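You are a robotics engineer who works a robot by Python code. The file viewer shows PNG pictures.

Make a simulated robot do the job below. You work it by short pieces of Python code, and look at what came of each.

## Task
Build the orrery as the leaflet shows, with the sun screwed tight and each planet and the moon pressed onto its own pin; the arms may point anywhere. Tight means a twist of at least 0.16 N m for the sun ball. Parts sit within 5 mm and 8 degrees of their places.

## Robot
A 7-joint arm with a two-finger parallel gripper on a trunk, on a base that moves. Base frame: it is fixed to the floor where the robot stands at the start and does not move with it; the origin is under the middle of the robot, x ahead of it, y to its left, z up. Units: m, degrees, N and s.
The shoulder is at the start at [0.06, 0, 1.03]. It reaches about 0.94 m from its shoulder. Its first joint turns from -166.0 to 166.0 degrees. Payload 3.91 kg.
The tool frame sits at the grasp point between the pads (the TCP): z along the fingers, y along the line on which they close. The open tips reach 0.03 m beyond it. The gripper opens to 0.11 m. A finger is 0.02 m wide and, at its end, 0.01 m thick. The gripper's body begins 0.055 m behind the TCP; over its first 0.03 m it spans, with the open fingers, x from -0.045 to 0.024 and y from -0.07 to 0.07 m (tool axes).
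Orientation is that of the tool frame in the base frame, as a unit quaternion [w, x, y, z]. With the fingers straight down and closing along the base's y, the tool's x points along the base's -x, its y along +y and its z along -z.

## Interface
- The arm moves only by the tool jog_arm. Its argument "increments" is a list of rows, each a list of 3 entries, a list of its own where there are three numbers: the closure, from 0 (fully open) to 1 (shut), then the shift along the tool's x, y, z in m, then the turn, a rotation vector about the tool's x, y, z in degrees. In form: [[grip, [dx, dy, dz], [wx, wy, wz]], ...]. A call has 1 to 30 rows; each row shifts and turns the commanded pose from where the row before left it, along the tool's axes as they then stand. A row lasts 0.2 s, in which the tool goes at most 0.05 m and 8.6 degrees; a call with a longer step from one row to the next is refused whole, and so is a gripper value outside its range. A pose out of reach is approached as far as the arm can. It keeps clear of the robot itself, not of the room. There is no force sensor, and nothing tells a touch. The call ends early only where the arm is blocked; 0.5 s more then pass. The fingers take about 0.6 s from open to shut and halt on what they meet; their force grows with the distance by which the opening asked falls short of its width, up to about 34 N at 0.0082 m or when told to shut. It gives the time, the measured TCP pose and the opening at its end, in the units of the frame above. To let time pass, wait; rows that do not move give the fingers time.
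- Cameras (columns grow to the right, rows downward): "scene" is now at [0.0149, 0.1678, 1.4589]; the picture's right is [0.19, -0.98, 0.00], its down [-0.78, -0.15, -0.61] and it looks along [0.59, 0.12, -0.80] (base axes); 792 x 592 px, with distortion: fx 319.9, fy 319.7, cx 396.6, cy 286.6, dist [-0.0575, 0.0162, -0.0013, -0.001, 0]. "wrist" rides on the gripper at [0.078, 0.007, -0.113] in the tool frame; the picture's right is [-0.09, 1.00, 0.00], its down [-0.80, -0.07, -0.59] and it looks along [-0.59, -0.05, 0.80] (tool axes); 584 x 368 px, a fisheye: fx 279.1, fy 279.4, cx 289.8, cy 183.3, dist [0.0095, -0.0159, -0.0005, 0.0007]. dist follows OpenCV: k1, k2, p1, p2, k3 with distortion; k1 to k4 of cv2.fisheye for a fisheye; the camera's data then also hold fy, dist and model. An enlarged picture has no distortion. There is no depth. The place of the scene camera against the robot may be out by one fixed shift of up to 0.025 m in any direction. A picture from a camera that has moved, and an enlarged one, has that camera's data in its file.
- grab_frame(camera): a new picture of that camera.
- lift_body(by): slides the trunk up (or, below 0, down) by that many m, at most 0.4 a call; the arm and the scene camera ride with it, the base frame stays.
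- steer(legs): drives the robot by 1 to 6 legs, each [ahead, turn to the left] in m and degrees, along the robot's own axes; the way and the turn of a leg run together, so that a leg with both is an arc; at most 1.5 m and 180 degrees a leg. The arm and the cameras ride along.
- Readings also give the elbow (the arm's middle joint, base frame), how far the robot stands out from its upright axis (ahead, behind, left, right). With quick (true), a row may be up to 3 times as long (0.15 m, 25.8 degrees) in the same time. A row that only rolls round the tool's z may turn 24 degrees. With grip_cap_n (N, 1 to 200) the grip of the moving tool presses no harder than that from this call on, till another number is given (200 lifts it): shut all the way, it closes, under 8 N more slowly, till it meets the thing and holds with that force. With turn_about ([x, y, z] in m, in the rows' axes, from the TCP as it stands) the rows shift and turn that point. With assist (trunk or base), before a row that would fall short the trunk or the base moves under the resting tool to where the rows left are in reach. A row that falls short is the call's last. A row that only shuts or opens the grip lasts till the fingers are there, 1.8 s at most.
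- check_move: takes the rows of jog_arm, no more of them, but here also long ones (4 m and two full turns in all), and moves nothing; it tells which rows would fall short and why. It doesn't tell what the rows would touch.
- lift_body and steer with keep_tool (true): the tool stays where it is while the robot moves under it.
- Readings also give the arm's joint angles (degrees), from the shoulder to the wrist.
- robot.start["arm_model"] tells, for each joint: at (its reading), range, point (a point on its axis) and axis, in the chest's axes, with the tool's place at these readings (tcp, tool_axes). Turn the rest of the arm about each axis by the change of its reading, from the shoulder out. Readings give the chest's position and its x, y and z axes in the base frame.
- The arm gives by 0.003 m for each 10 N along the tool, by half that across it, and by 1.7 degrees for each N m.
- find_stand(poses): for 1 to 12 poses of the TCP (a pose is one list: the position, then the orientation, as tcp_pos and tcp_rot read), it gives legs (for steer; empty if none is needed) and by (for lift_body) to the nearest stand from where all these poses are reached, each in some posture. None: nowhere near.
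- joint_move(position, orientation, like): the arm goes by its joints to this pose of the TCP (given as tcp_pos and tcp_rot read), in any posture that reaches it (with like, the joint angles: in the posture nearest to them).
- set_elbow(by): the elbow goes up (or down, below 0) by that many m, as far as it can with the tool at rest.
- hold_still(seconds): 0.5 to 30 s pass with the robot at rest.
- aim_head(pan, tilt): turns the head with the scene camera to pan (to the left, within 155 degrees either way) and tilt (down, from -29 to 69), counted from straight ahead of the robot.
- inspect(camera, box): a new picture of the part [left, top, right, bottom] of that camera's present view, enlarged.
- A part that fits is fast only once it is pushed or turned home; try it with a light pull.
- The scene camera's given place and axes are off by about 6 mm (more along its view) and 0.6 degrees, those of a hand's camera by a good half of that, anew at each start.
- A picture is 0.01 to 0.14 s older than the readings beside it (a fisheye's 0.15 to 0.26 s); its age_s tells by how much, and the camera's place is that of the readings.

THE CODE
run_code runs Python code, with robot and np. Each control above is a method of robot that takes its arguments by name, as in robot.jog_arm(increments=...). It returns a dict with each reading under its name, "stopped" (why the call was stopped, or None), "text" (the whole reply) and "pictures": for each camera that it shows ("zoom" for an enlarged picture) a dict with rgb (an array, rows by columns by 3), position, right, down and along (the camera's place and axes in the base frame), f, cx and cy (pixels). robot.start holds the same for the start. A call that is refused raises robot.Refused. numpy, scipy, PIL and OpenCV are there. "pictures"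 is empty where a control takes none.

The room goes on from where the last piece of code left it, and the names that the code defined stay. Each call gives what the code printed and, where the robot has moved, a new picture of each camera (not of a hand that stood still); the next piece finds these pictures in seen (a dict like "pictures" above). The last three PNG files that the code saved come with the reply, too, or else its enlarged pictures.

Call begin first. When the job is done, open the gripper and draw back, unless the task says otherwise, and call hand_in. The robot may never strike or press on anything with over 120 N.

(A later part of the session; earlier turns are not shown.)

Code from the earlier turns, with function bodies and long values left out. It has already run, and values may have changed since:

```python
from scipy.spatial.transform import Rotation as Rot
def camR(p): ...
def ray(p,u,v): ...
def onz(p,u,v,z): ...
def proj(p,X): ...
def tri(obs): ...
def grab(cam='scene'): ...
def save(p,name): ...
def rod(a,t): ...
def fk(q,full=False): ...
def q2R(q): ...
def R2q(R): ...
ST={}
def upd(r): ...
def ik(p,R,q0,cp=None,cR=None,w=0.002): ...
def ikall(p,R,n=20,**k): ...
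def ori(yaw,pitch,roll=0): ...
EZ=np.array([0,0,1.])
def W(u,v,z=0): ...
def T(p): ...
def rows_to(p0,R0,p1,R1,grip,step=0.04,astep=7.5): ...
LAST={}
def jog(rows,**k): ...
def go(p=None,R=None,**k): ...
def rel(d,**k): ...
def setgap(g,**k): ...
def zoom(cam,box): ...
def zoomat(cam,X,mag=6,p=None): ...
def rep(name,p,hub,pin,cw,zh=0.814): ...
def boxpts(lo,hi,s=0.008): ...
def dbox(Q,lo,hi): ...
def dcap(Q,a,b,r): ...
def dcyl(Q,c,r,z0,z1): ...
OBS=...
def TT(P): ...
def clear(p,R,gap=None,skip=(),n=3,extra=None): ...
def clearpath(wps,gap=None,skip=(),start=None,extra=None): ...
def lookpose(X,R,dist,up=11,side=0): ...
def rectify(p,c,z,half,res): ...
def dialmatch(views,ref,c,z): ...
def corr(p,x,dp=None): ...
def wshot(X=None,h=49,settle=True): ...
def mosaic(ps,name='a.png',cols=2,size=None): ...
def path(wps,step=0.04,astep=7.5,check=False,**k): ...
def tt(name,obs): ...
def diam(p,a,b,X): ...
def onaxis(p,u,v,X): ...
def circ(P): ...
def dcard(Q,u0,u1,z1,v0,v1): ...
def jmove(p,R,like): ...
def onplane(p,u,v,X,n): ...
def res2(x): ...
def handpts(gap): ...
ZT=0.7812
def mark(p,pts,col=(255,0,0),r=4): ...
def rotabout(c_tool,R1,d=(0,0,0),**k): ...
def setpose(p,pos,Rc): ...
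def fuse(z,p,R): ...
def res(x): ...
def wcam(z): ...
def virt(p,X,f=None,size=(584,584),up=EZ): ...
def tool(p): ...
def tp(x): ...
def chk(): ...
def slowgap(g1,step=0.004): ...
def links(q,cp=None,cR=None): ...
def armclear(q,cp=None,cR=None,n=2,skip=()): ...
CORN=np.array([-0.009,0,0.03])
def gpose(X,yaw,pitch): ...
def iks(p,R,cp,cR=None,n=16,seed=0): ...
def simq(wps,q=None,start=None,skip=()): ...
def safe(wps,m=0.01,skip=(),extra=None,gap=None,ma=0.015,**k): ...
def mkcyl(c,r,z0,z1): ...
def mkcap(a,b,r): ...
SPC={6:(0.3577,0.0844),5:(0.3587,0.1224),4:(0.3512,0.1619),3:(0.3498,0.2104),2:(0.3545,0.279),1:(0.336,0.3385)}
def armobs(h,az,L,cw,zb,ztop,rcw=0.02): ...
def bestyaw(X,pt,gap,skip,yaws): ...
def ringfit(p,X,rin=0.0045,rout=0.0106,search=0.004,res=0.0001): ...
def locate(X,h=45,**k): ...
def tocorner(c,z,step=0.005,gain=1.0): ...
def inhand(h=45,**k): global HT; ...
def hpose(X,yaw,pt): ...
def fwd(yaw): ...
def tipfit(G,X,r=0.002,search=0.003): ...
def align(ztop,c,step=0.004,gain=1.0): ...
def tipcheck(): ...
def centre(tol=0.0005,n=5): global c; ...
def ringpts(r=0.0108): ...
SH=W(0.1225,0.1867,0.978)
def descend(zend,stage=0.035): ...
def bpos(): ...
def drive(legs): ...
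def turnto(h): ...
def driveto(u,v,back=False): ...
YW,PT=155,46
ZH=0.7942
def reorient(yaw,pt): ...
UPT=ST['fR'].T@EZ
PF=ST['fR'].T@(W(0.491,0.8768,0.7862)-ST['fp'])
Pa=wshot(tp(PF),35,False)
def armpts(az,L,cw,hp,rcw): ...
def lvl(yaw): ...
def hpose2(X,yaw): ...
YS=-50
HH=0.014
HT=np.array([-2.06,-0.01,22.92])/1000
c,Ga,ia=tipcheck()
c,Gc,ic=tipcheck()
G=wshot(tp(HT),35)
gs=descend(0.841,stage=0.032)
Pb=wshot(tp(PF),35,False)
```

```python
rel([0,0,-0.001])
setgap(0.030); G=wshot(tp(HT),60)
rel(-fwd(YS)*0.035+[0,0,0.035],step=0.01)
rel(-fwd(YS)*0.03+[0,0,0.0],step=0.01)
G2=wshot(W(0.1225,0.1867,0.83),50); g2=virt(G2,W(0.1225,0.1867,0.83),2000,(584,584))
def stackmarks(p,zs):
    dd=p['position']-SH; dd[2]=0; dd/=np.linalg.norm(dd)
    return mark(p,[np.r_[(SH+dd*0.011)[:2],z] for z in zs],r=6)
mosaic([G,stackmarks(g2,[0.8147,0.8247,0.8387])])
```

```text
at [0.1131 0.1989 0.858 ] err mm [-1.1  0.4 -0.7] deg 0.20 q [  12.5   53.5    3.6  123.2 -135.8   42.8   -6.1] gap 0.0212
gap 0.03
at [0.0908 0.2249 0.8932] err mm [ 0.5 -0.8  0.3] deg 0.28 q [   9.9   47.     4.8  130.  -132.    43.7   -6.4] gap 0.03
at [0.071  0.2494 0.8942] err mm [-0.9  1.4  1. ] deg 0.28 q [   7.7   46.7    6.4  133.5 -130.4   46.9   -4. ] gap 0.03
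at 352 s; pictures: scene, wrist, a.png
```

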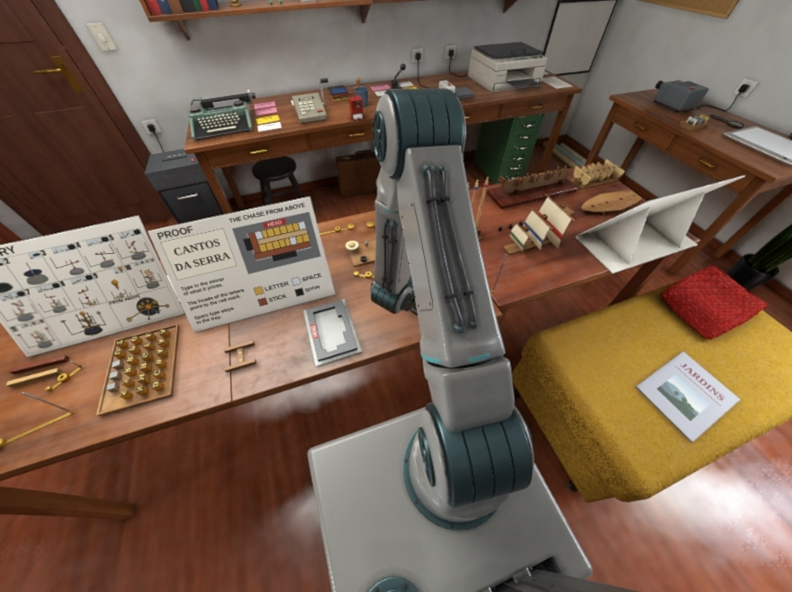

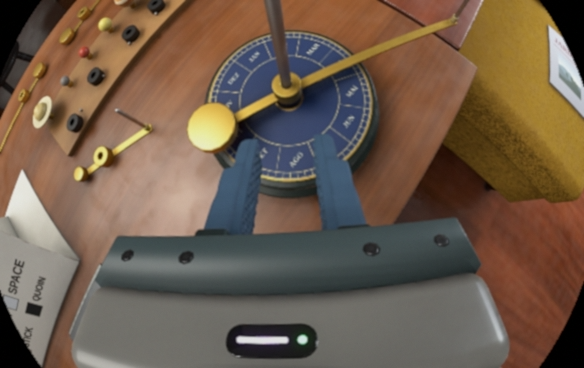

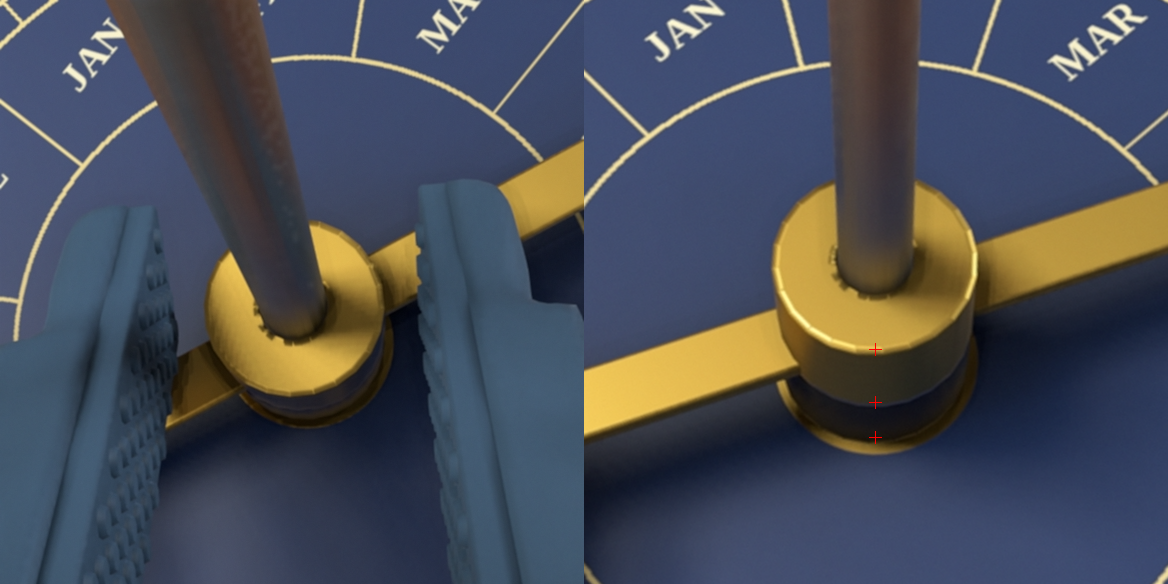

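```python
OBS['aSat']=armobs(T(SH),-115,0.186,0.063,0.8247,0.985,0.02)
def approach(X,yaw,pt,zc,gap,skip=(),m=0.004):
    """hover, locate, and go down with the pad's corner at height zc"""
    global c,YW,PT
    YW,PT=yaw,pt
    c,G,im=locate(X); reorient(yaw,pt); c,G,im=locate(c,search=0.002)
    p,R=gpose(np.r_[c[:2],zc],yaw,pt); cl=clear(p,R,gap,skip=skip,n=2); print('final clearance',cl)
    if cl[0][0]<m: raise RuntimeError('tight')
    tocorner(c,X[2]+0.003); c,G,im=locate(c,search=0.002)
    tocorner(c,zc+0.0005,step=0.003); c,G,im=locate(c,search=0.002)
    for i in range(2):
        e=np.r_[c[:2],zc]-tp(CORN)
        if np.linalg.norm(e[:2])<0.0009 and abs(e[2])<0.0009: break
        rel(e*0.7); c,G,im=locate(c,search=0.002)
    print('corner',T(tp(CORN)),'in tool',(ST['fR'].T@(c-ST['fp'])*1000).round(1)); return G,im
def grab_part(name,cap,lift=0.04):
    global HT,UPT
    HT=ST['fR'].T@(c-ST['fp']); UPT=ST['fR'].T@EZ
    setgap(0.0,grip_cap_n=cap); upd(robot.hold_still(seconds=0.5)); G2,im2=inhand(search=0.002)
    if not 0.018<ST['gap']<0.023: raise RuntimeError('odd gap')
    OBS.pop(name); rel([0,0,lift],step=0.006); G3,im3=inhand(search=0.002); return G2,G3,im3
bestyaw(W(*SPC[5],0.7935),46,0.028,('sp5','board','table'),range(-55,-15,5))
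```

```text
-55 [(0.0023, 'fing', 'earth'), (0.0027, 'fing', 'peg5')]
-50 [(0.002, 'fing', 'earth'), (0.0031, 'fing', 'peg5')]
-45 [(0.0025, 'fing', 'earth'), (0.0039, 'fing', 'peg5')]
-40 [(0.0037, 'fing', 'earth'), (0.005, 'fing', 'peg5')]
-35 [(0.0053, 'fing', 'earth'), (0.0061, 'fing', 'peg5')]
-30 [(0.0061, 'fing', 'sp4'), (0.0072, 'fing', 'earth')]
-25 [(0.0049, 'fing', 'sp4'), (0.0082, 'fing', 'peg5')]
-20 [(0.0042, 'fing', 'sp4'), (0.0093, 'fing', 'peg5')]
at 352 s; pictures: none, as the robot has not moved
```

```python
up=(ST['p']+[0,0,0.2],None)
for yw,pt in [(-33,46),(-38,46),(-33,51),(-38,51),(-70,48)]:
    wp=[up,gpose(W(0.33,0.15,1.05),yw,pt),gpose(W(*SPC[5],0.7935),yw,pt)]
    print(yw,pt,simq(wp),clear(*wp[-1],0.028,skip=('sp5','board','table'),n=2))
for pt in (46,51,54,57):
    for zt in (0.8487,0.8627,0.8727,0.8967):
        p,R=gpose(np.r_[SH[:2],zt-0.008],-50,pt); print(pt,zt,[x for x in clear(p,R,0.028,n=8) if x[0]<0.03 and x[1]!='fing'])
```

```text
-33 46 (array([  16.,   73.,    2.,   72., -119.,   15.,  -48.]), (0.027, 'fore', 'shaft')) [(0.006, 'fing', 'earth'), (0.0066, 'fing', 'peg5')]
-38 46 (array([  10.,   74.,   -7.,   70., -106.,   14.,  -50.]), (0.039, 'fore', 'shaft')) [(0.0043, 'fing', 'earth'), (0.0054, 'fing', 'peg5')]
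-33 51 (array([ 12.,  73.,  -7.,  68., -74.,   7., -86.]), (0.041, 'fore', 'shaft')) [(0.0049, 'fing', 'earth'), (0.0072, 'fing', 'peg5')]
-38 51 (array([ 13.,  74.,  -4.,  67., -74.,  13., -85.]), (0.048, 'fore', 'shaft')) [(0.0032, 'fing', 'earth'), (0.006, 'fing', 'peg5')]
-70 48 (array([ 10.,  83.,   2.,  47., -61.,  45., -76.]), (0.088, 'fore', 'shaft')) [(0.0002, 'fing', 'peg5'), (0.005, 'fing', 'earth')]
46 0.8487 []
46 0.8627 []
46 0.8727 []
46 0.8967 []
51 0.8487 [(0.0238, 'body', 'shaft'), (0.0239, 'cam', 'shaft')]
51 0.8627 [(0.0238, 'body', 'shaft')]
51 0.8727 [(0.0238, 'body', 'shaft')]
51 0.8967 [(0.0238, 'body', 'shaft')]
54 0.8487 [(0.0193, 'body', 'shaft'), (0.0197, 'cam', 'shaft')]
54 0.8627 [(0.0193, 'body', 'shaft')]
54 0.8727 [(0.0193, 'body', 'shaft')]
54 0.8967 [(0.0193, 'body', 'shaft')]
57 0.8487 [(0.0146, 'body', 'shaft'), (0.0159, 'cam', 'shaft'), (0.0259, 'wrist', 'shaft')]
57 0.8627 [(0.0146, 'body', 'shaft'), (0.0293, 'cam', 'shaft')]
57 0.8727 [(0.0146, 'body', 'shaft')]
57 0.8967 [(0.0146, 'body', 'shaft')]
at 352 s; pictures: none, as the robot has not moved
```

```python
setgap(0.028)
safe([(ST['p']+[0,0,0.16],None),gpose(W(0.25,0.24,1.05),-40,52),gpose(W(*SPC[5],0.90),-35,52)],m=0.015)
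safe([gpose(W(*SPC[5],0.822),-35,52)],m=0.008)
G,im=approach(W(*SPC[5],0.8005),-35,52,0.7935,0.028,skip=('sp5','board','table'),m=0.003); print(armclear(ST['q'])); mosaic([G,im])
```

```text
gap 0.0282
clear [(0.0506, 'fing', 'shaft'), (0.0517, 'fing', 'aSat')] (0.109, 'fore', 'shaft')
at [0.349  0.1287 0.9286] err mm [-0.3 -0.3 -0.6] deg 0.23 q [  21.1   61.7    9.9   73.2  -68.9   19.9 -102.8] gap 0.0282
   arm [(0.108, 'fore', 'shaft')]
clear [(0.0188, 'fing', 'earth'), (0.0211, 'fing', 'sp5')] (0.06, 'fore', 'shaft')
at [0.3506 0.1287 0.8507] err mm [ 1.3  0.2 -0.5] deg 0.39 q [ 17.3  70.2   3.2  68.6 -72.8  14.3 -94.1] gap 0.0282
   arm [(0.061, 'fore', 'shaft')]
found [0.3584 0.1224 0.8005] r mm [ 4.47 10.59] d mm [-0.3 -0.1  0. ]
at [0.3503 0.1286 0.8504] err mm [-0.2 -0.5 -0.6] deg 0.36 q [ 16.6  70.2   2.5  68.8 -72.9  14.8 -93.2] gap 0.0282
found [0.3585 0.1221 0.8005] r mm [ 4.39 10.68] d mm [ 0.2 -0.3  0. ]
final clearance [(0.0041, 'fing', 'earth'), (0.007, 'fing', 'peg5')]
at [0.3488 0.1284 0.8322] err mm [-0.3 -0.4 -0.1] deg 0.11 q [ 15.5  72.1   0.4  67.9 -74.   13.3 -90.6] gap 0.0282
found [0.3592 0.1228 0.8005] r mm [ 4.57 10.46] d mm [0.4 0.8 0. ]
at [0.3483 0.1293 0.8238] err mm [-1.3 -0.5  1. ] deg 0.11 q [ 15.1  73.5  -0.3  66.8 -74.2  12.8 -89.6] gap 0.0282
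found [0.3584 0.1232 0.8005] r mm [ 4.5  10.56] d mm [-0.8  0.2  0. ]
at [0.3489 0.1301 0.8222] err mm [ 0.1  0.6 -0.7] deg 0.16 q [ 15.   73.6  -0.3  66.7 -74.2  12.9 -89.6] gap 0.0282
found [0.3584 0.1226 0.8005] r mm [ 4.48 10.56] d mm [ 0.2 -0.6  0. ]
corner [0.3584 0.1232 0.7937] in tool [-4.5  0.5 24.8]
[(0.046, 'fore', 'shaft'), (0.105, 'fore', 'aVenus')]
at 364 s; pictures: scene, wrist, a.png
```

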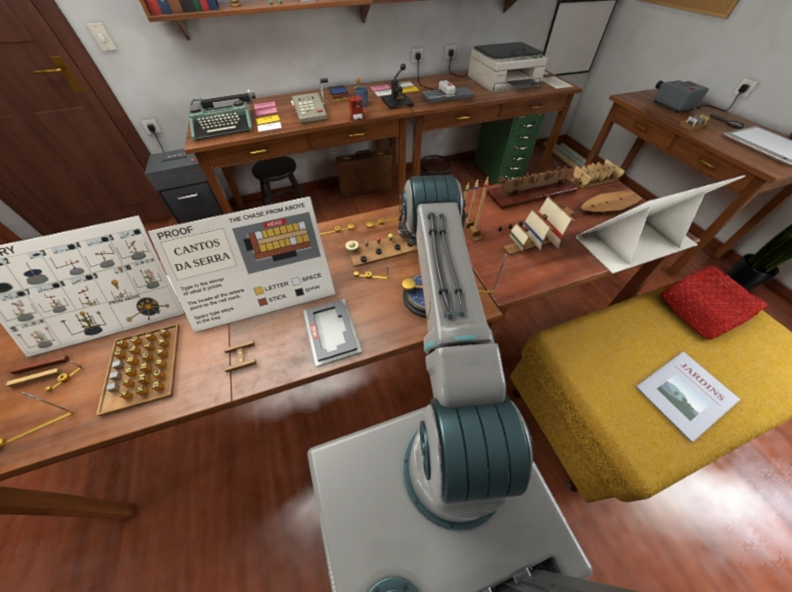

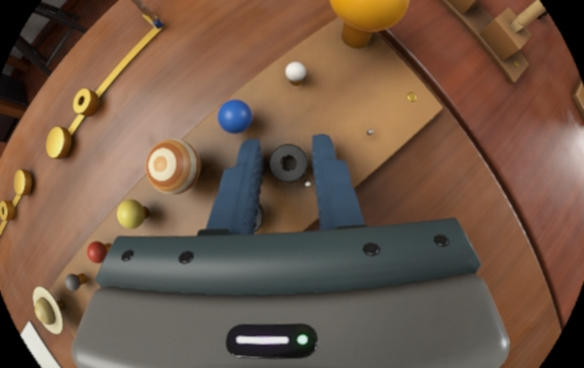

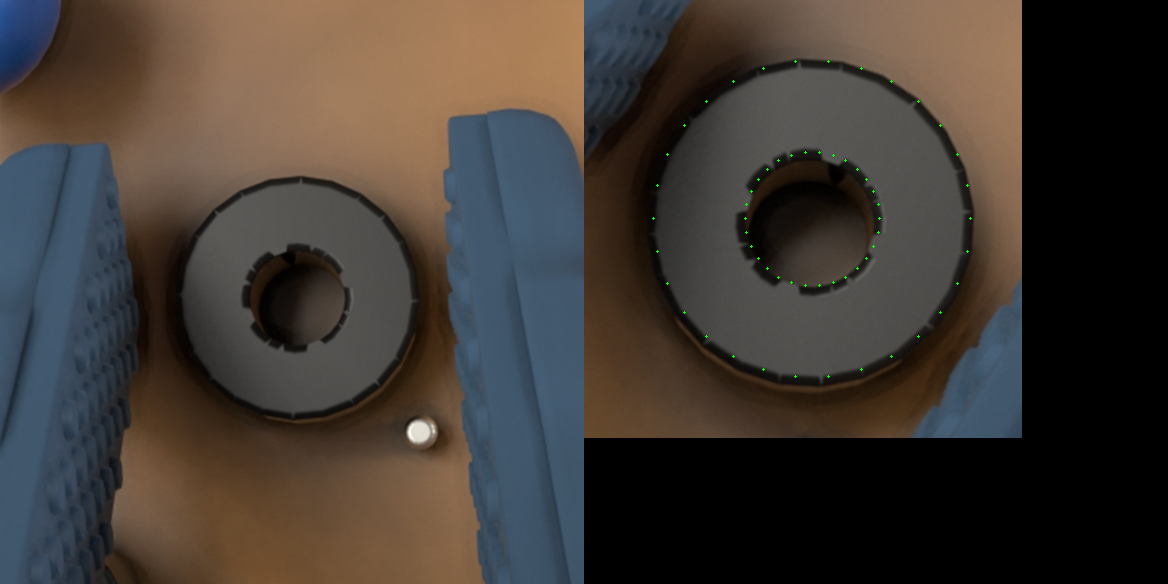

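```python
G2,G3,im3=grab_part('sp5',20)
def thread(HH,extra=None,via=()):
    global c
    X=SH-fwd(YS)*0.02+[0,0,HH+0.009]
    safe(list(via)+[hpose2(X+[0,0,0.04],YS),hpose2(X,YS)],m=0.006,extra=extra,step=0.03,astep=5)
    G0=wshot(SH,30); c,rr,im=tipfit(G0,SH); tilt=np.degrees(ST['fR']@UPT)[:2]; print('tip',T(c),rr,(c-SH)*1000,'tilt',tilt)
    if abs(rr[0]-0.002)>0.0002 or np.linalg.norm(c-SH)>0.002: save(im,'a.png'); raise RuntimeError('tip?')
    if np.linalg.norm(tilt)>0.45:
        R1=Rot.from_rotvec(np.cross(ST['fR']@UPT,EZ)).as_matrix()@ST['R']; go(ST['p']+ST['R']@HT-R1@HT,R1); G0=wshot(SH,30); c,rr,im=tipfit(G0,SH); print('tilt',np.degrees(ST['fR']@UPT)[:2])
    align(SH[2]+HH+0.004,c); c,Ga,ia=tipcheck(); centre(tol=0.0008,n=3)
    align(SH[2]+HH-0.0085,c,gain=0,step=0.003); c,Gb,ib=tipcheck(); centre(); c,Gc,ic=tipcheck()
    return [G0,Ga,Gc,ic]
YS=-50
out=thread(0.010,via=[hpose2(W(0.35,0.14,1.03),-35)])
mosaic([G3,im3]+out,cols=3,size=(450,450))
```

```text
gap 0.0206
in hand [-4.54 -0.07 24.82] r [ 4.56 10.59] gap 0.0206
at [0.3493 0.1299 0.8624] err mm [ 0.1 -0.1  0. ] deg 0.00 q [ 16.8  68.7   2.9  69.9 -72.3  15.2 -94.2] gap 0.0206
in hand [-4.61 -0.15 24.76] r [ 4.53 10.65] gap 0.0206
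clear [(0.0215, 'fing', 'shaft'), (0.0373, 'fing', 'jup')] (0.076, 'fore', 'shaft')
at [0.1018 0.2106 1.0194] err mm [-0.2 -0.4  0.1] deg 0.38 q [   9.8   26.3    1.   128.8 -102.7   25.   -41.9] gap 0.0206
   arm [(0.199, 'fore', 'shaft')]
tip [0.1227 0.1875 0.978 ] [0.002 0.002] [-0.04    0.8508  0.    ] tilt [-0.1433 -0.1252]
at [0.1138 0.1958 1.0124] err mm [-1.1 -0.7 -1.6] deg 0.00 q [  10.9   28.6    0.2  125.9 -103.3   23.9  -42.9] gap 0.0206
tip [0.1203 0.1865 0.978 ] r [1.86 1.86] tip-hole mm [ -1.33  -1.31 -12.91]
at [0.1137 0.1945 1.0143] err mm [ 1.1 -0.7  1.7] deg 0.00 q [  11.1   28.5    0.3  126.2 -103.8   23.9  -42.5] gap 0.0206
tip [0.1217 0.188  0.978 ] r [2.01 2.01] tip-hole mm [ -0.41   1.93 -13.77]
at [0.1137 0.1956 1.013 ] err mm [ 0.  -0.1 -1.3] deg 0.00 q [  10.9   28.5    0.3  126.1 -103.5   23.9  -42.6] gap 0.0206
tip [0.1224 0.187  0.978 ] r [1.92 1.92] tip-hole mm [  0.79  -0.29 -13.03]
at [0.1138 0.1956 1.013 ] err mm [-0.5  0.2  0. ] deg 0.00 q [  10.9   28.5    0.3  126.1 -103.5   23.9  -42.6] gap 0.0206
tip [0.1211 0.1887 0.978 ] r [2.03 2.03] tip-hole mm [ -0.98   1.05 -13.08]
at [0.1149 0.1952 1.0024] err mm [ 1.2 -0.1  0.9] deg 0.00 q [  11.4   30.1    0.8  126.1 -106.8   24.6  -39.1] gap 0.0206
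tip [0.1229 0.1863 0.978 ] r [2.06 2.06] tip-hole mm [ 0.45 -0.61 -1.96]
at [0.1149 0.1953 1.0022] err mm [-0.3  0.4  0. ] deg 0.00 q [  11.4   30.1    0.8  126.1 -106.9   24.6  -39. ] gap 0.0206
tip [0.1229 0.1864 0.978 ] r [2.06 2.06] tip-hole mm [ 0.43 -0.56 -2.02]
at [0.1142 0.1959 1.0006] err mm [-1.2  0.7 -1.6] deg 0.00 q [  11.5   30.1    0.8  126.1 -107.1   24.6  -38.9] gap 0.0206
tip [0.1218 0.1865 0.978 ] r [2.03 2.03] tip-hole mm [ 0.31  0.4  -0.56]
at [0.1153 0.1944 1.0024] err mm [ 1.4 -1.2  1.9] deg 0.00 q [  11.5   30.2    0.8  125.9 -106.9   24.5  -39.1] gap 0.0206
tip [0.1228 0.1863 0.978 ] r [2.06 2.06] tip-hole mm [-0.46  0.39 -2.53]
at [0.1154 0.1945 1.0025] err mm [ 0.3 -0.2  0. ] deg 0.00 q [  11.5   30.2    0.8  125.9 -107.    24.5  -39.1] gap 0.0206
tip [0.1228 0.1863 0.978 ] r [2.06 2.06] tip-hole mm [-0.47  0.39 -2.53]
at [0.1162 0.1952 1.002 ] err mm [ 0.9  0.6 -0.5] deg 0.00 q [  11.4   30.2    0.8  126.  -107.    24.6  -39. ] gap 0.0206
tip [0.1233 0.1863 0.978 ] r [2.06 2.06] tip-hole mm [-0.07 -0.06 -2.13]
tip [0.1233 0.1863 0.978 ] r [2.06 2.06] tip-hole mm [-0.07 -0.07 -2.13]
at 384 s; pictures: scene, wrist, a.png
```

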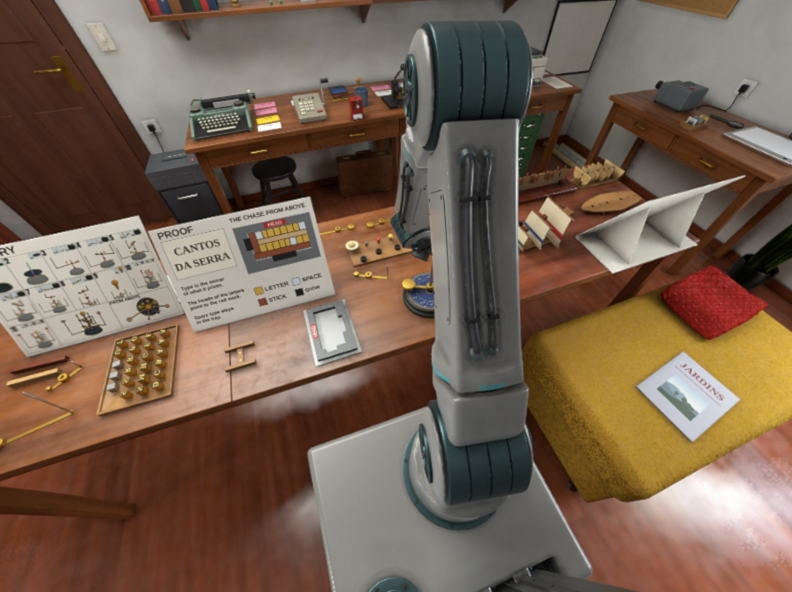

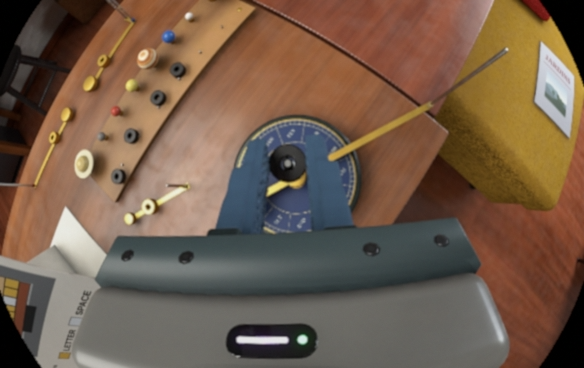

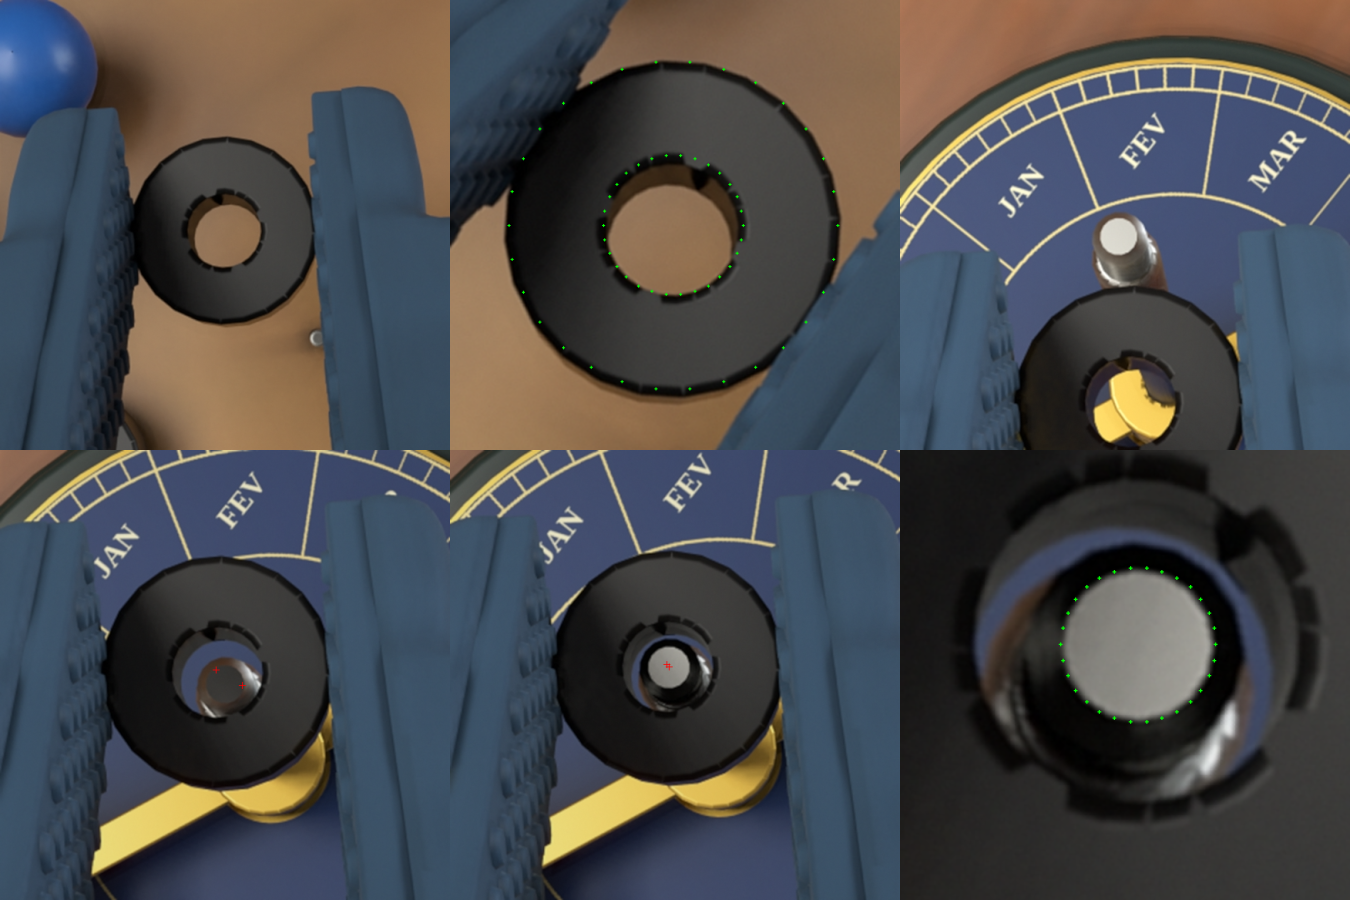

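```python
def seat(ztop,HH):
    rel([0,0,-0.015],step=0.002); G=wshot(tp(HT),35); g0=mark(G,np.vstack([ringpts(),SH]),r=2)
    c2,r2,im=ringfit(G,tp(HT),search=0.002); print('after shoulder: shift in hand mm',((c2-tp(HT))*1000).round(2),'hole',T(tp(HT)))
    if np.linalg.norm(c2-tp(HT))>0.001: save(g0,'a.png'); raise RuntimeError('shifted')
    gs=descend(ztop+0.0015,stage=0.035) if tp(HT)[2]>ztop+0.003 else []
    return [g0]+gs[-1:]
def release(ztop,back=0.035):
    setgap(0.030); wshot()
    rel(-fwd(YS)*back+[0,0,back],step=0.01); rel(-fwd(YS)*0.03,step=0.01)
    X=np.r_[SH[:2],ztop-0.01]; G2=wshot(X,55); g2=virt(G2,X,1800,(584,584))
    return stackmarks(g2,[z for z in LEV if z<=ztop+0.001])
LEV=[0.8147]
for i in range(6): LEV+=[LEV[-1]+0.010,LEV[-1]+0.024]
print(LEV)
def thread(HH,extra=None,via=()):
    global c
    X=SH-fwd(YS)*0.02+[0,0,HH+0.009]
    safe(list(via)+[hpose2(X+[0,0,0.04],YS),hpose2(X,YS)],m=0.006,extra=extra,step=0.03,astep=5)
    G0=wshot(SH,30); c,rr,im=tipfit(G0,SH); tilt=np.degrees(ST['fR']@UPT)[:2]; print('tip',T(c),rr,(c-SH)*1000,'tilt',tilt)
    if abs(rr[0]-0.002)>0.0002 or np.linalg.norm(c-SH)>0.002: save(im,'a.png'); raise RuntimeError('tip?')
    if np.linalg.norm(tilt)>0.45:
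        R1=Rot.from_rotvec(np.cross(ST['fR']@UPT,EZ)).as_matrix()@ST['R']; go(ST['p']+ST['R']@HT-R1@HT,R1); G0=wshot(SH,30); c,rr,im=tipfit(G0,SH); print('tilt',np.degrees(ST['fR']@UPT)[:2])
    align(SH[2]+HH+0.004,c); Ga=wshot(SH,30); e=(SH-tp(HT))[:2]; print('by reading',e*1000); Ga=mark(Ga,[SH,tp(HT)])
    if np.linalg.norm(e)>0.0012: rel(np.r_[e*0.5,0]); wshot()
    align(SH[2]+HH-0.0085,c,gain=0,step=0.003); c,Gb,ib=tipcheck(); centre(); c,Gc,ic=tipcheck()
    return [G0,Ga,Gc,ic]
o=seat(LEV[3],0.010); o.append(release(LEV[3])); mosaic(o,cols=3,size=(500,500))
```

```text
[0.8147, 0.8247, 0.8387, 0.8487, 0.8627, 0.8727, 0.8867, 0.8967, 0.9107000000000001, 0.9207000000000001, 0.9347000000000001, 0.9447000000000001, 0.9587000000000001]
at [0.1146 0.1951 0.9853] err mm [-1.5 -0.5 -1.7] deg 0.18 q [  12.3   32.5    1.9  126.1 -111.9   26.   -33.9] gap 0.0206
after shoulder: shift in hand mm [ 0.06 -0.16  0.  ] hole [0.1229 0.1866 0.9629]
at [0.1149 0.1963 0.9578] err mm [0.2 1.3 0.8] deg 0.18 q [  13.8   36.7    3.6  125.7 -117.9   28.3  -27.7] gap 0.0206
   hole [0.1233 0.1865 0.936 ] off [0.8 0.1] [(0.139, 'fore', 'shaft')]
at [0.1149 0.1957 0.9281] err mm [ 0.4 -0.6 -0.2] deg 0.15 q [  15.3   41.2    5.3  125.  -123.5   31.4  -22.2] gap 0.0206
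   hole [0.1229 0.1869 0.9062] off [0.3 0.3] [(0.118, 'fore', 'shaft')]
at [0.1142 0.1957 0.8995] err mm [-0.5  0.  -0.7] deg 0.00 q [  16.2   45.5    6.4  123.9 -127.1   34.1  -18.5] gap 0.0206
   hole [0.1227 0.1866 0.8785] off [ 0.2 -0.1] [(0.103, 'fore', 'shaft')]
at [0.1145 0.1958 0.8726] err mm [0.3 0.2 1.5] deg 0.16 q [  17.2   50.     7.3  122.6 -130.7   36.7  -15.4] gap 0.0206
   hole [0.1222 0.1866 0.8501] off [-0.3 -0.2] [(0.09, 'fore', 'shaft')]
gap 0.0295
at [0.0915 0.2233 0.9081] err mm [ 1.1  0.5 -0.2] deg 0.15 q [  14.6   43.4    8.4  129.1 -126.3   37.3  -15.7] gap 0.0295
at [0.0731 0.2458 0.9078] err mm [ 1.  -0.2 -0.3] deg 0.00 q [  13.    42.9   10.   132.8 -125.8   40.4  -12.7] gap 0.0295
at 399 s; pictures: scene, wrist, a.png
```

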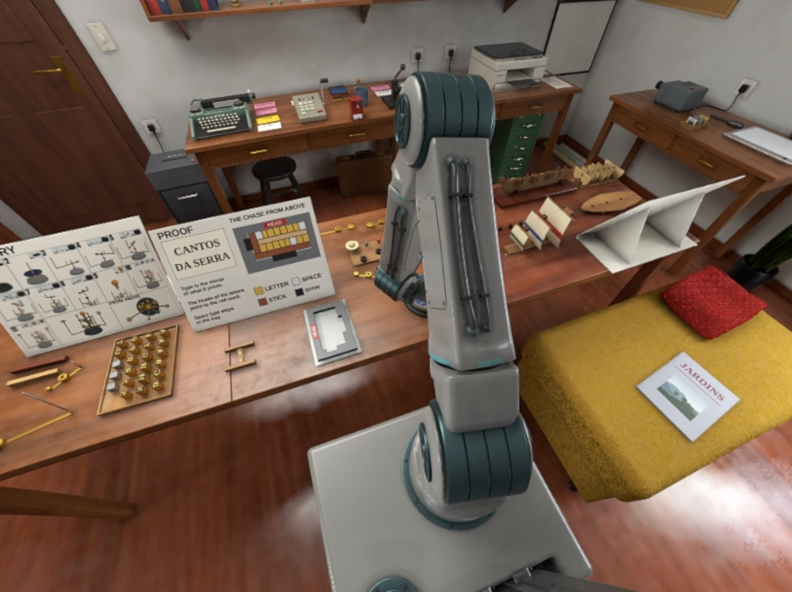

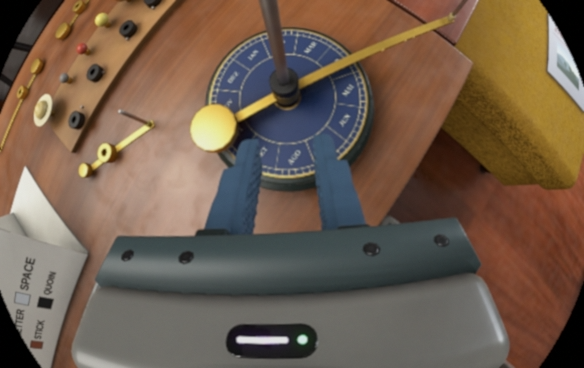

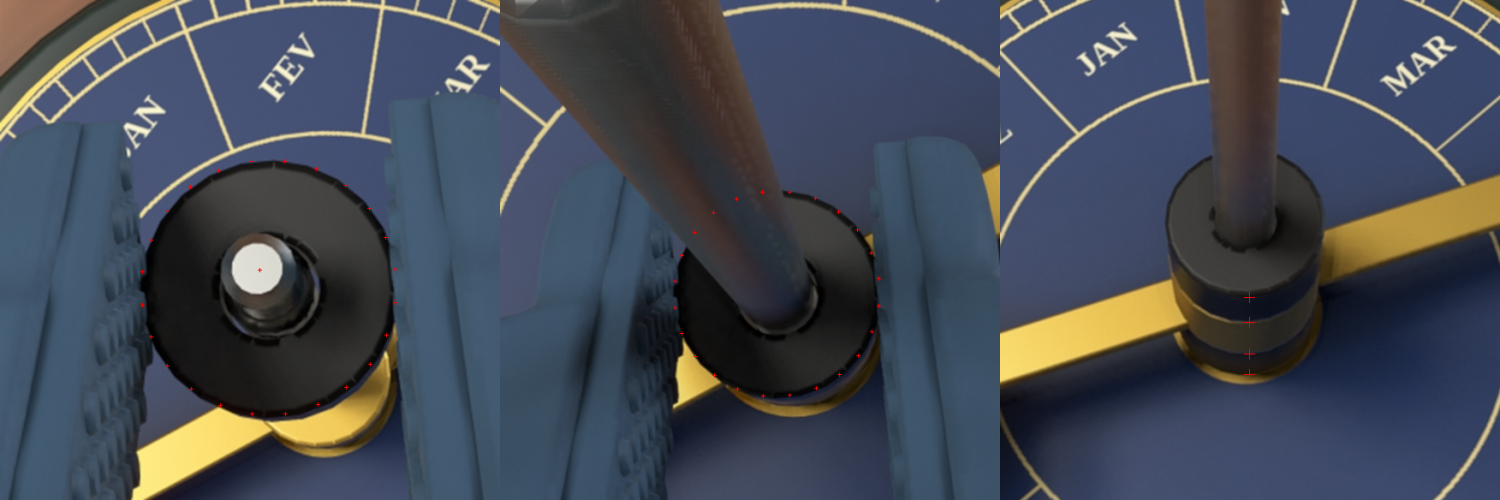

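```python
OBS['stack']=mkcyl(T(SH),0.011,0.81,LEV[3])
safe([(ST['p']-fwd(YS)*0.01+[0,0,0.20],None),gpose(W(0.03,0.30,1.17),-50,52)],m=0.005); print(LAST['r']['stands out'])
drive([[-0.09,0]]); driveto(-0.51,1.45); turnto(0)
upd(robot.aim_head(pan=-25,tilt=52)); Z=zoomat('scene',W(0.12,1.28,0.8),3)
```

```text
clear [(0.0496, 'fing', 'shaft'), (0.0626, 'fing', 'aSat')] (0.171, 'fore', 'shaft')
at [0.0221 0.3079 1.1981] err mm [-0.3 -0.9 -1.1] deg 0.25 q [  6.2  -5.8  12.6 132.5 -48.5  41.4 -89.2] gap 0.0295
   arm [(0.344, 'fore', 'proofback')]
[0.477, 0.259, 0.258, 0.258]
base (array([-0.5123,  0.3629]), np.float64(0.26118260138304095))
base (array([-0.5106,  0.3638]), np.float64(89.77873725354738))
base (array([-0.5042,  1.4425]), np.float64(89.45210340677181))
base (array([-0.5034,  1.4402]), np.float64(-0.14336469052793177))
at 417 s; pictures: scene, wrist, 845_zoom.png
```

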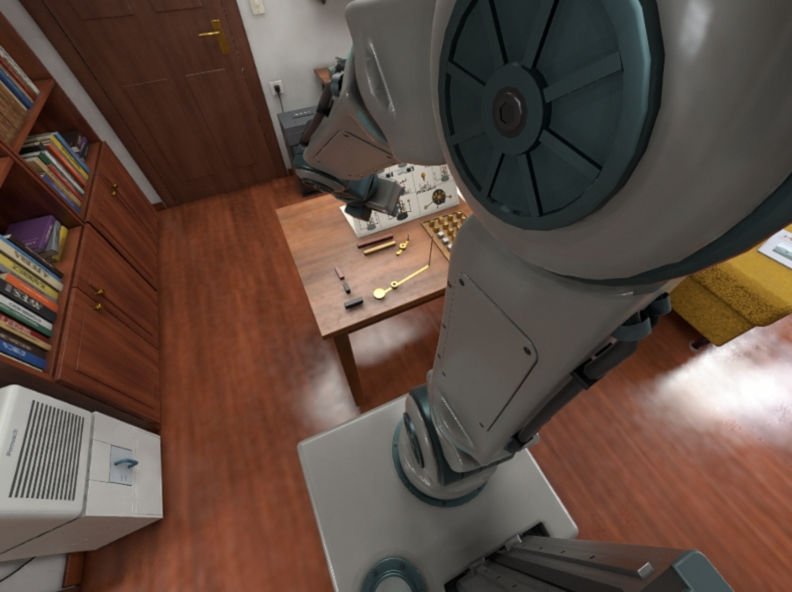

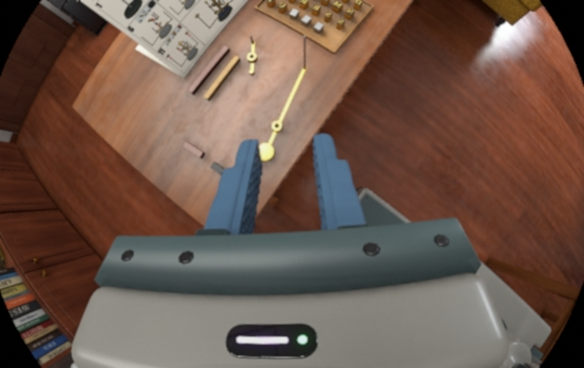

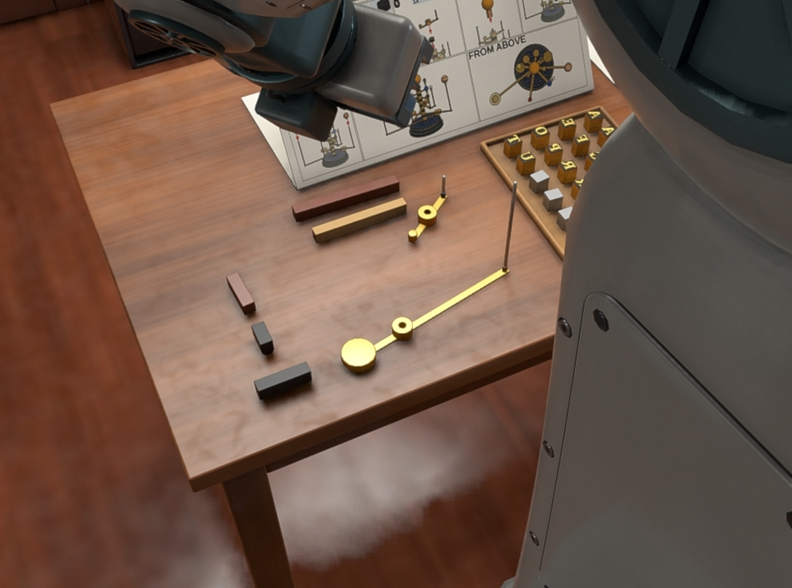

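```python
w=wshot(); hj=onz(w,277,126,ZH); pj=onz(w,304,69,0.785); hm=onz(w,253,57,ZH); print(T(hj),T(pj),T(hm))
OBS['aJup']=armobs(T(hj),-77,0.145,0.055,ZT,0.92,0.018)
OBS['aMerc']=armobs(T(hm),-51,0.041,0.036,ZT,0.825,0.007)
OBS['sticks']=lambda Q:dbox(Q,[0.2,1.21,ZT],[0.27,1.37,0.797])
OBS['quoins']=lambda Q:dbox(Q,[0.02,1.39,ZT],[0.2,1.47,0.797])
safe([gpose(hj+[0,0,0.16],-39,50),gpose(hj+[0,0,0.06],-39,50)])
c,G,im=locate(hj,search=0.005); Gp=wshot(pj+[0,0,0.04],90,False); Gm=wshot(hm,60,False); mosaic([G,im,Gp,Gm])
```

```text
[0.0449 1.3073 0.7942] [0.075  1.1722 0.785 ] [0.1793 1.2123 0.7942]
clear [(0.0585, 'fing', 'aJup'), (0.0724, 'fing', 'table')] (0.202, 'fore', 'quoins')
at [0.0355 1.3153 0.8841] err mm [0.2 0.3 1.1] deg 0.07 q [  17.3   48.7   11.9  126.6 -138.9   40.7  -15.9] gap 0.0295
   arm [(0.203, 'fore', 'quoins')]
found [0.0459 1.307  0.7942] r mm [ 4.16 10.72] d mm [ 1. -0.  0.]
at 420 s; pictures: scene, wrist, a.png
```

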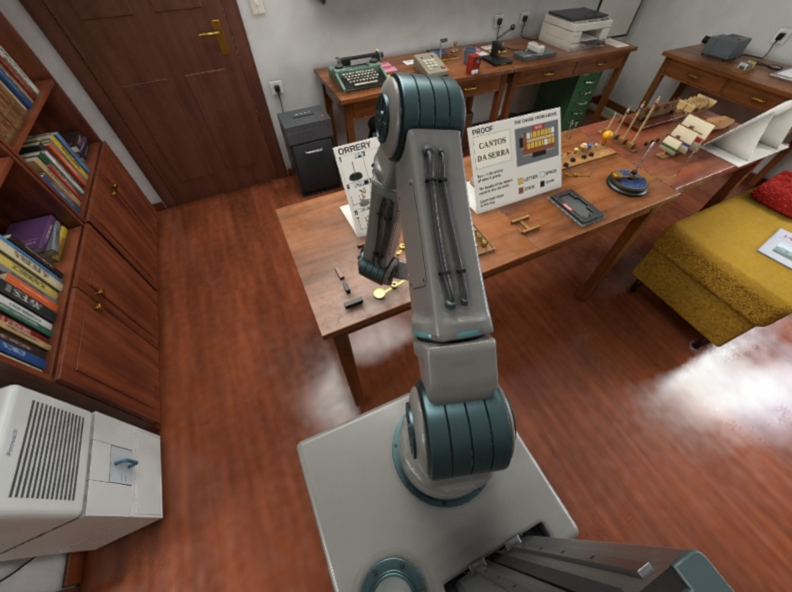

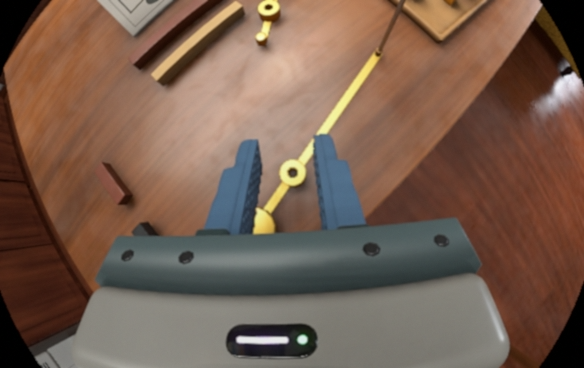

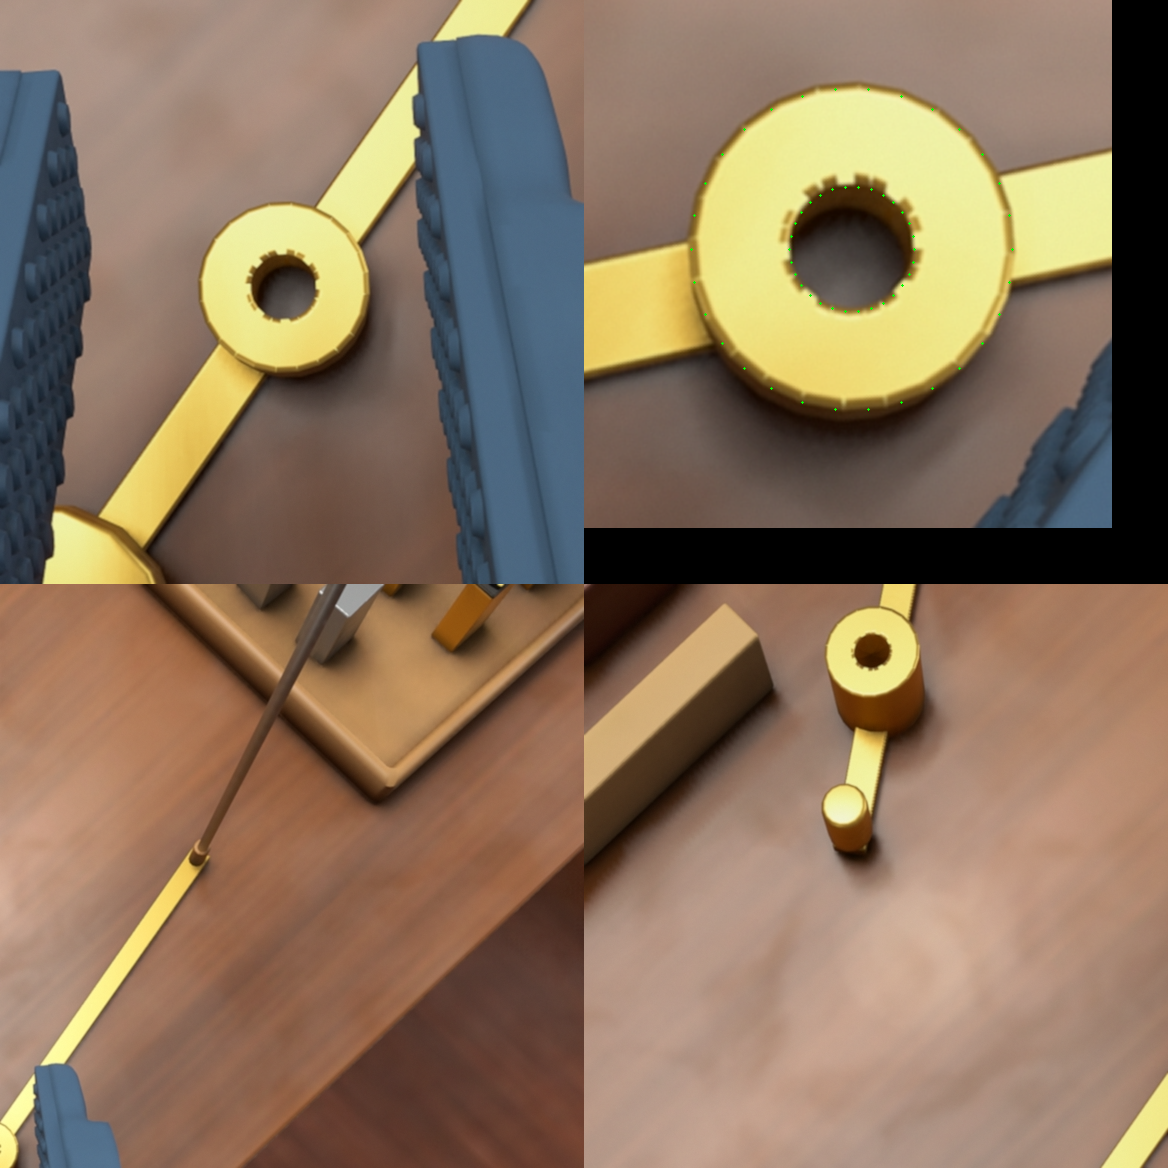

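```python
pj=onz(Gp,199,858-584,0.785); hj=c.copy(); print('L',np.linalg.norm((pj-hj)[:2]),np.degrees(np.arctan2(*(T(pj)-T(hj))[[1,0]])))
safe([gpose(np.r_[hj[:2],0.815],-39,50)],m=0.008)
G,im=approach(hj,-39,50,0.7845,0.03,skip=('aJup',),m=0.003)
PF=ST['fR'].T@(pj-ST['fp']); Pa=wshot(tp(PF),35,False)
G2,G3,im3=grab_part('aJup',200,0.03); Pb=wshot(tp(PF),35,False)
mosaic([G,G3,mark(tool(Pa),[PF]),mark(tool(Pb),[PF])])
```

```text
L 0.14075215133017407 -78.0344259648337
clear [(0.0194, 'fing', 'aJup'), (0.0332, 'fing', 'table')] (0.165, 'fore', 'quoins')
at [0.0364 1.3126 0.8414] err mm [ 0.8 -2.1 -2.4] deg 0.38 q [  17.5   55.4   11.8  123.7 -141.6   44.1  -13.9] gap 0.0295
   arm [(0.164, 'fore', 'quoins')]
found [0.0455 1.3065 0.7942] r mm [ 4.15 10.67] d mm [-0.3 -0.6  0. ]
at [0.0363 1.3123 0.8417] err mm [ 0.2 -0.3  0. ] deg 0.20 q [  17.9   55.3   12.   123.8 -142.2   43.9  -13.5] gap 0.0295
found [0.046  1.3062 0.7942] r mm [ 4.17 10.65] d mm [ 0.6 -0.2  0. ]
final clearance [(0.0027, 'fing', 'table'), (0.0295, 'body', 'quoins')]
Traceback (most recent call last):
  File "code83", line 4, in <module>
    G,im=approach(hj,-39,50,0.7845,0.03,skip=('aJup',),m=0.003)
         ~~~~~~~~^^^^^^^^^^^^^^^^^^^^^^^^^^^^^^^^^^^^^^^^^^^^^^
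  File "code76", line 9, in approach
    if cl[0][0]<m: raise RuntimeError('tight')
                   ^^^^^^^^^^^^^^^^^^^^^^^^^^^
RuntimeError: tight
at 423 s; pictures: scene, wrist, 863_zoom.png, 870_zoom.png
```

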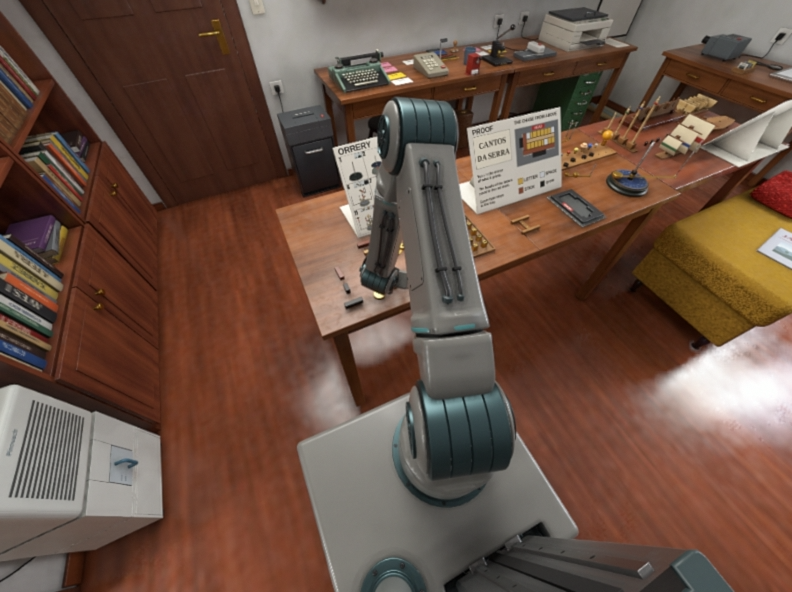

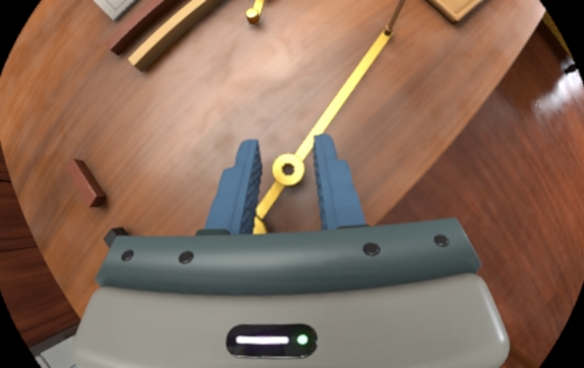

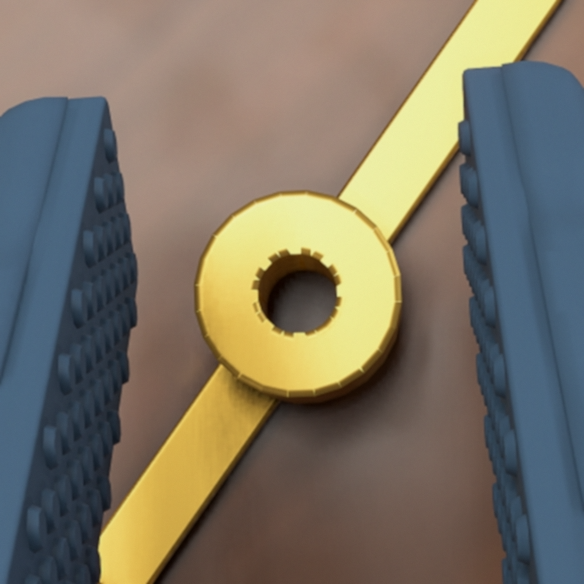

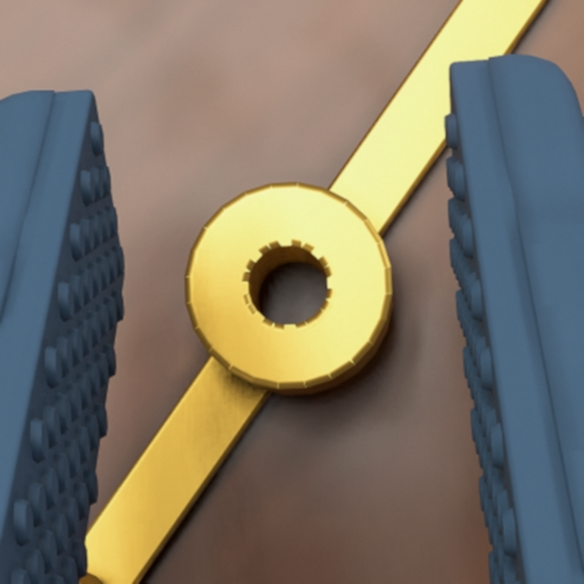

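```python
G,im=approach(c,-39,50,0.7845,0.03,skip=('aJup','table'),m=0.003)
PF=ST['fR'].T@(pj-ST['fp']); Pa=wshot(tp(PF),35,False)
G2,G3,im3=grab_part('aJup',200,0.03); Pb=wshot(tp(PF),35,False)
mosaic([G,G3,mark(tool(Pa),[PF]),mark(tool(Pb),[PF])])
```

```text
found [0.0461 1.3062 0.7942] r mm [ 4.17 10.66] d mm [ 0. -0.  0.]
found [0.0461 1.3062 0.7942] r mm [ 4.16 10.67] d mm [0. 0. 0.]
final clearance [(0.0295, 'body', 'quoins'), (0.0473, 'fing', 'quoins')]
at [0.0356 1.3149 0.8271] err mm [-1.1  0.5  2.5] deg 0.00 q [  17.8   58.    12.   122.5 -143.1   45.3  -12.6] gap 0.0295
found [0.0455 1.3064 0.7942] r mm [ 4.18 10.64] d mm [-0.6  0.1  0. ]
at [0.035  1.3146 0.8134] err mm [-0.6 -0.1 -0.6] deg 0.00 q [  17.8   60.1   12.   121.4 -144.    46.2  -12. ] gap 0.0295
found [0.0453 1.3065 0.7942] r mm [ 4.2  10.66] d mm [-0.2 -0.   0. ]
corner [0.0453 1.307  0.7852] in tool [-3.   0.4 23.3]
gap 0.0208
in hand [-2.96 -0.06 23.32] r [ 4.19 10.62] gap 0.0208
at [0.0361 1.313  0.8437] err mm [ 1.9 -1.3  0.5] deg 0.00 q [  17.7   55.4   12.1  124.  -142.4   44.6  -13.1] gap 0.0208
in hand [-2.96 -0.06 23.33] r [ 4.33 10.56] gap 0.0208
at 432 s; pictures: scene, wrist, a.png
```

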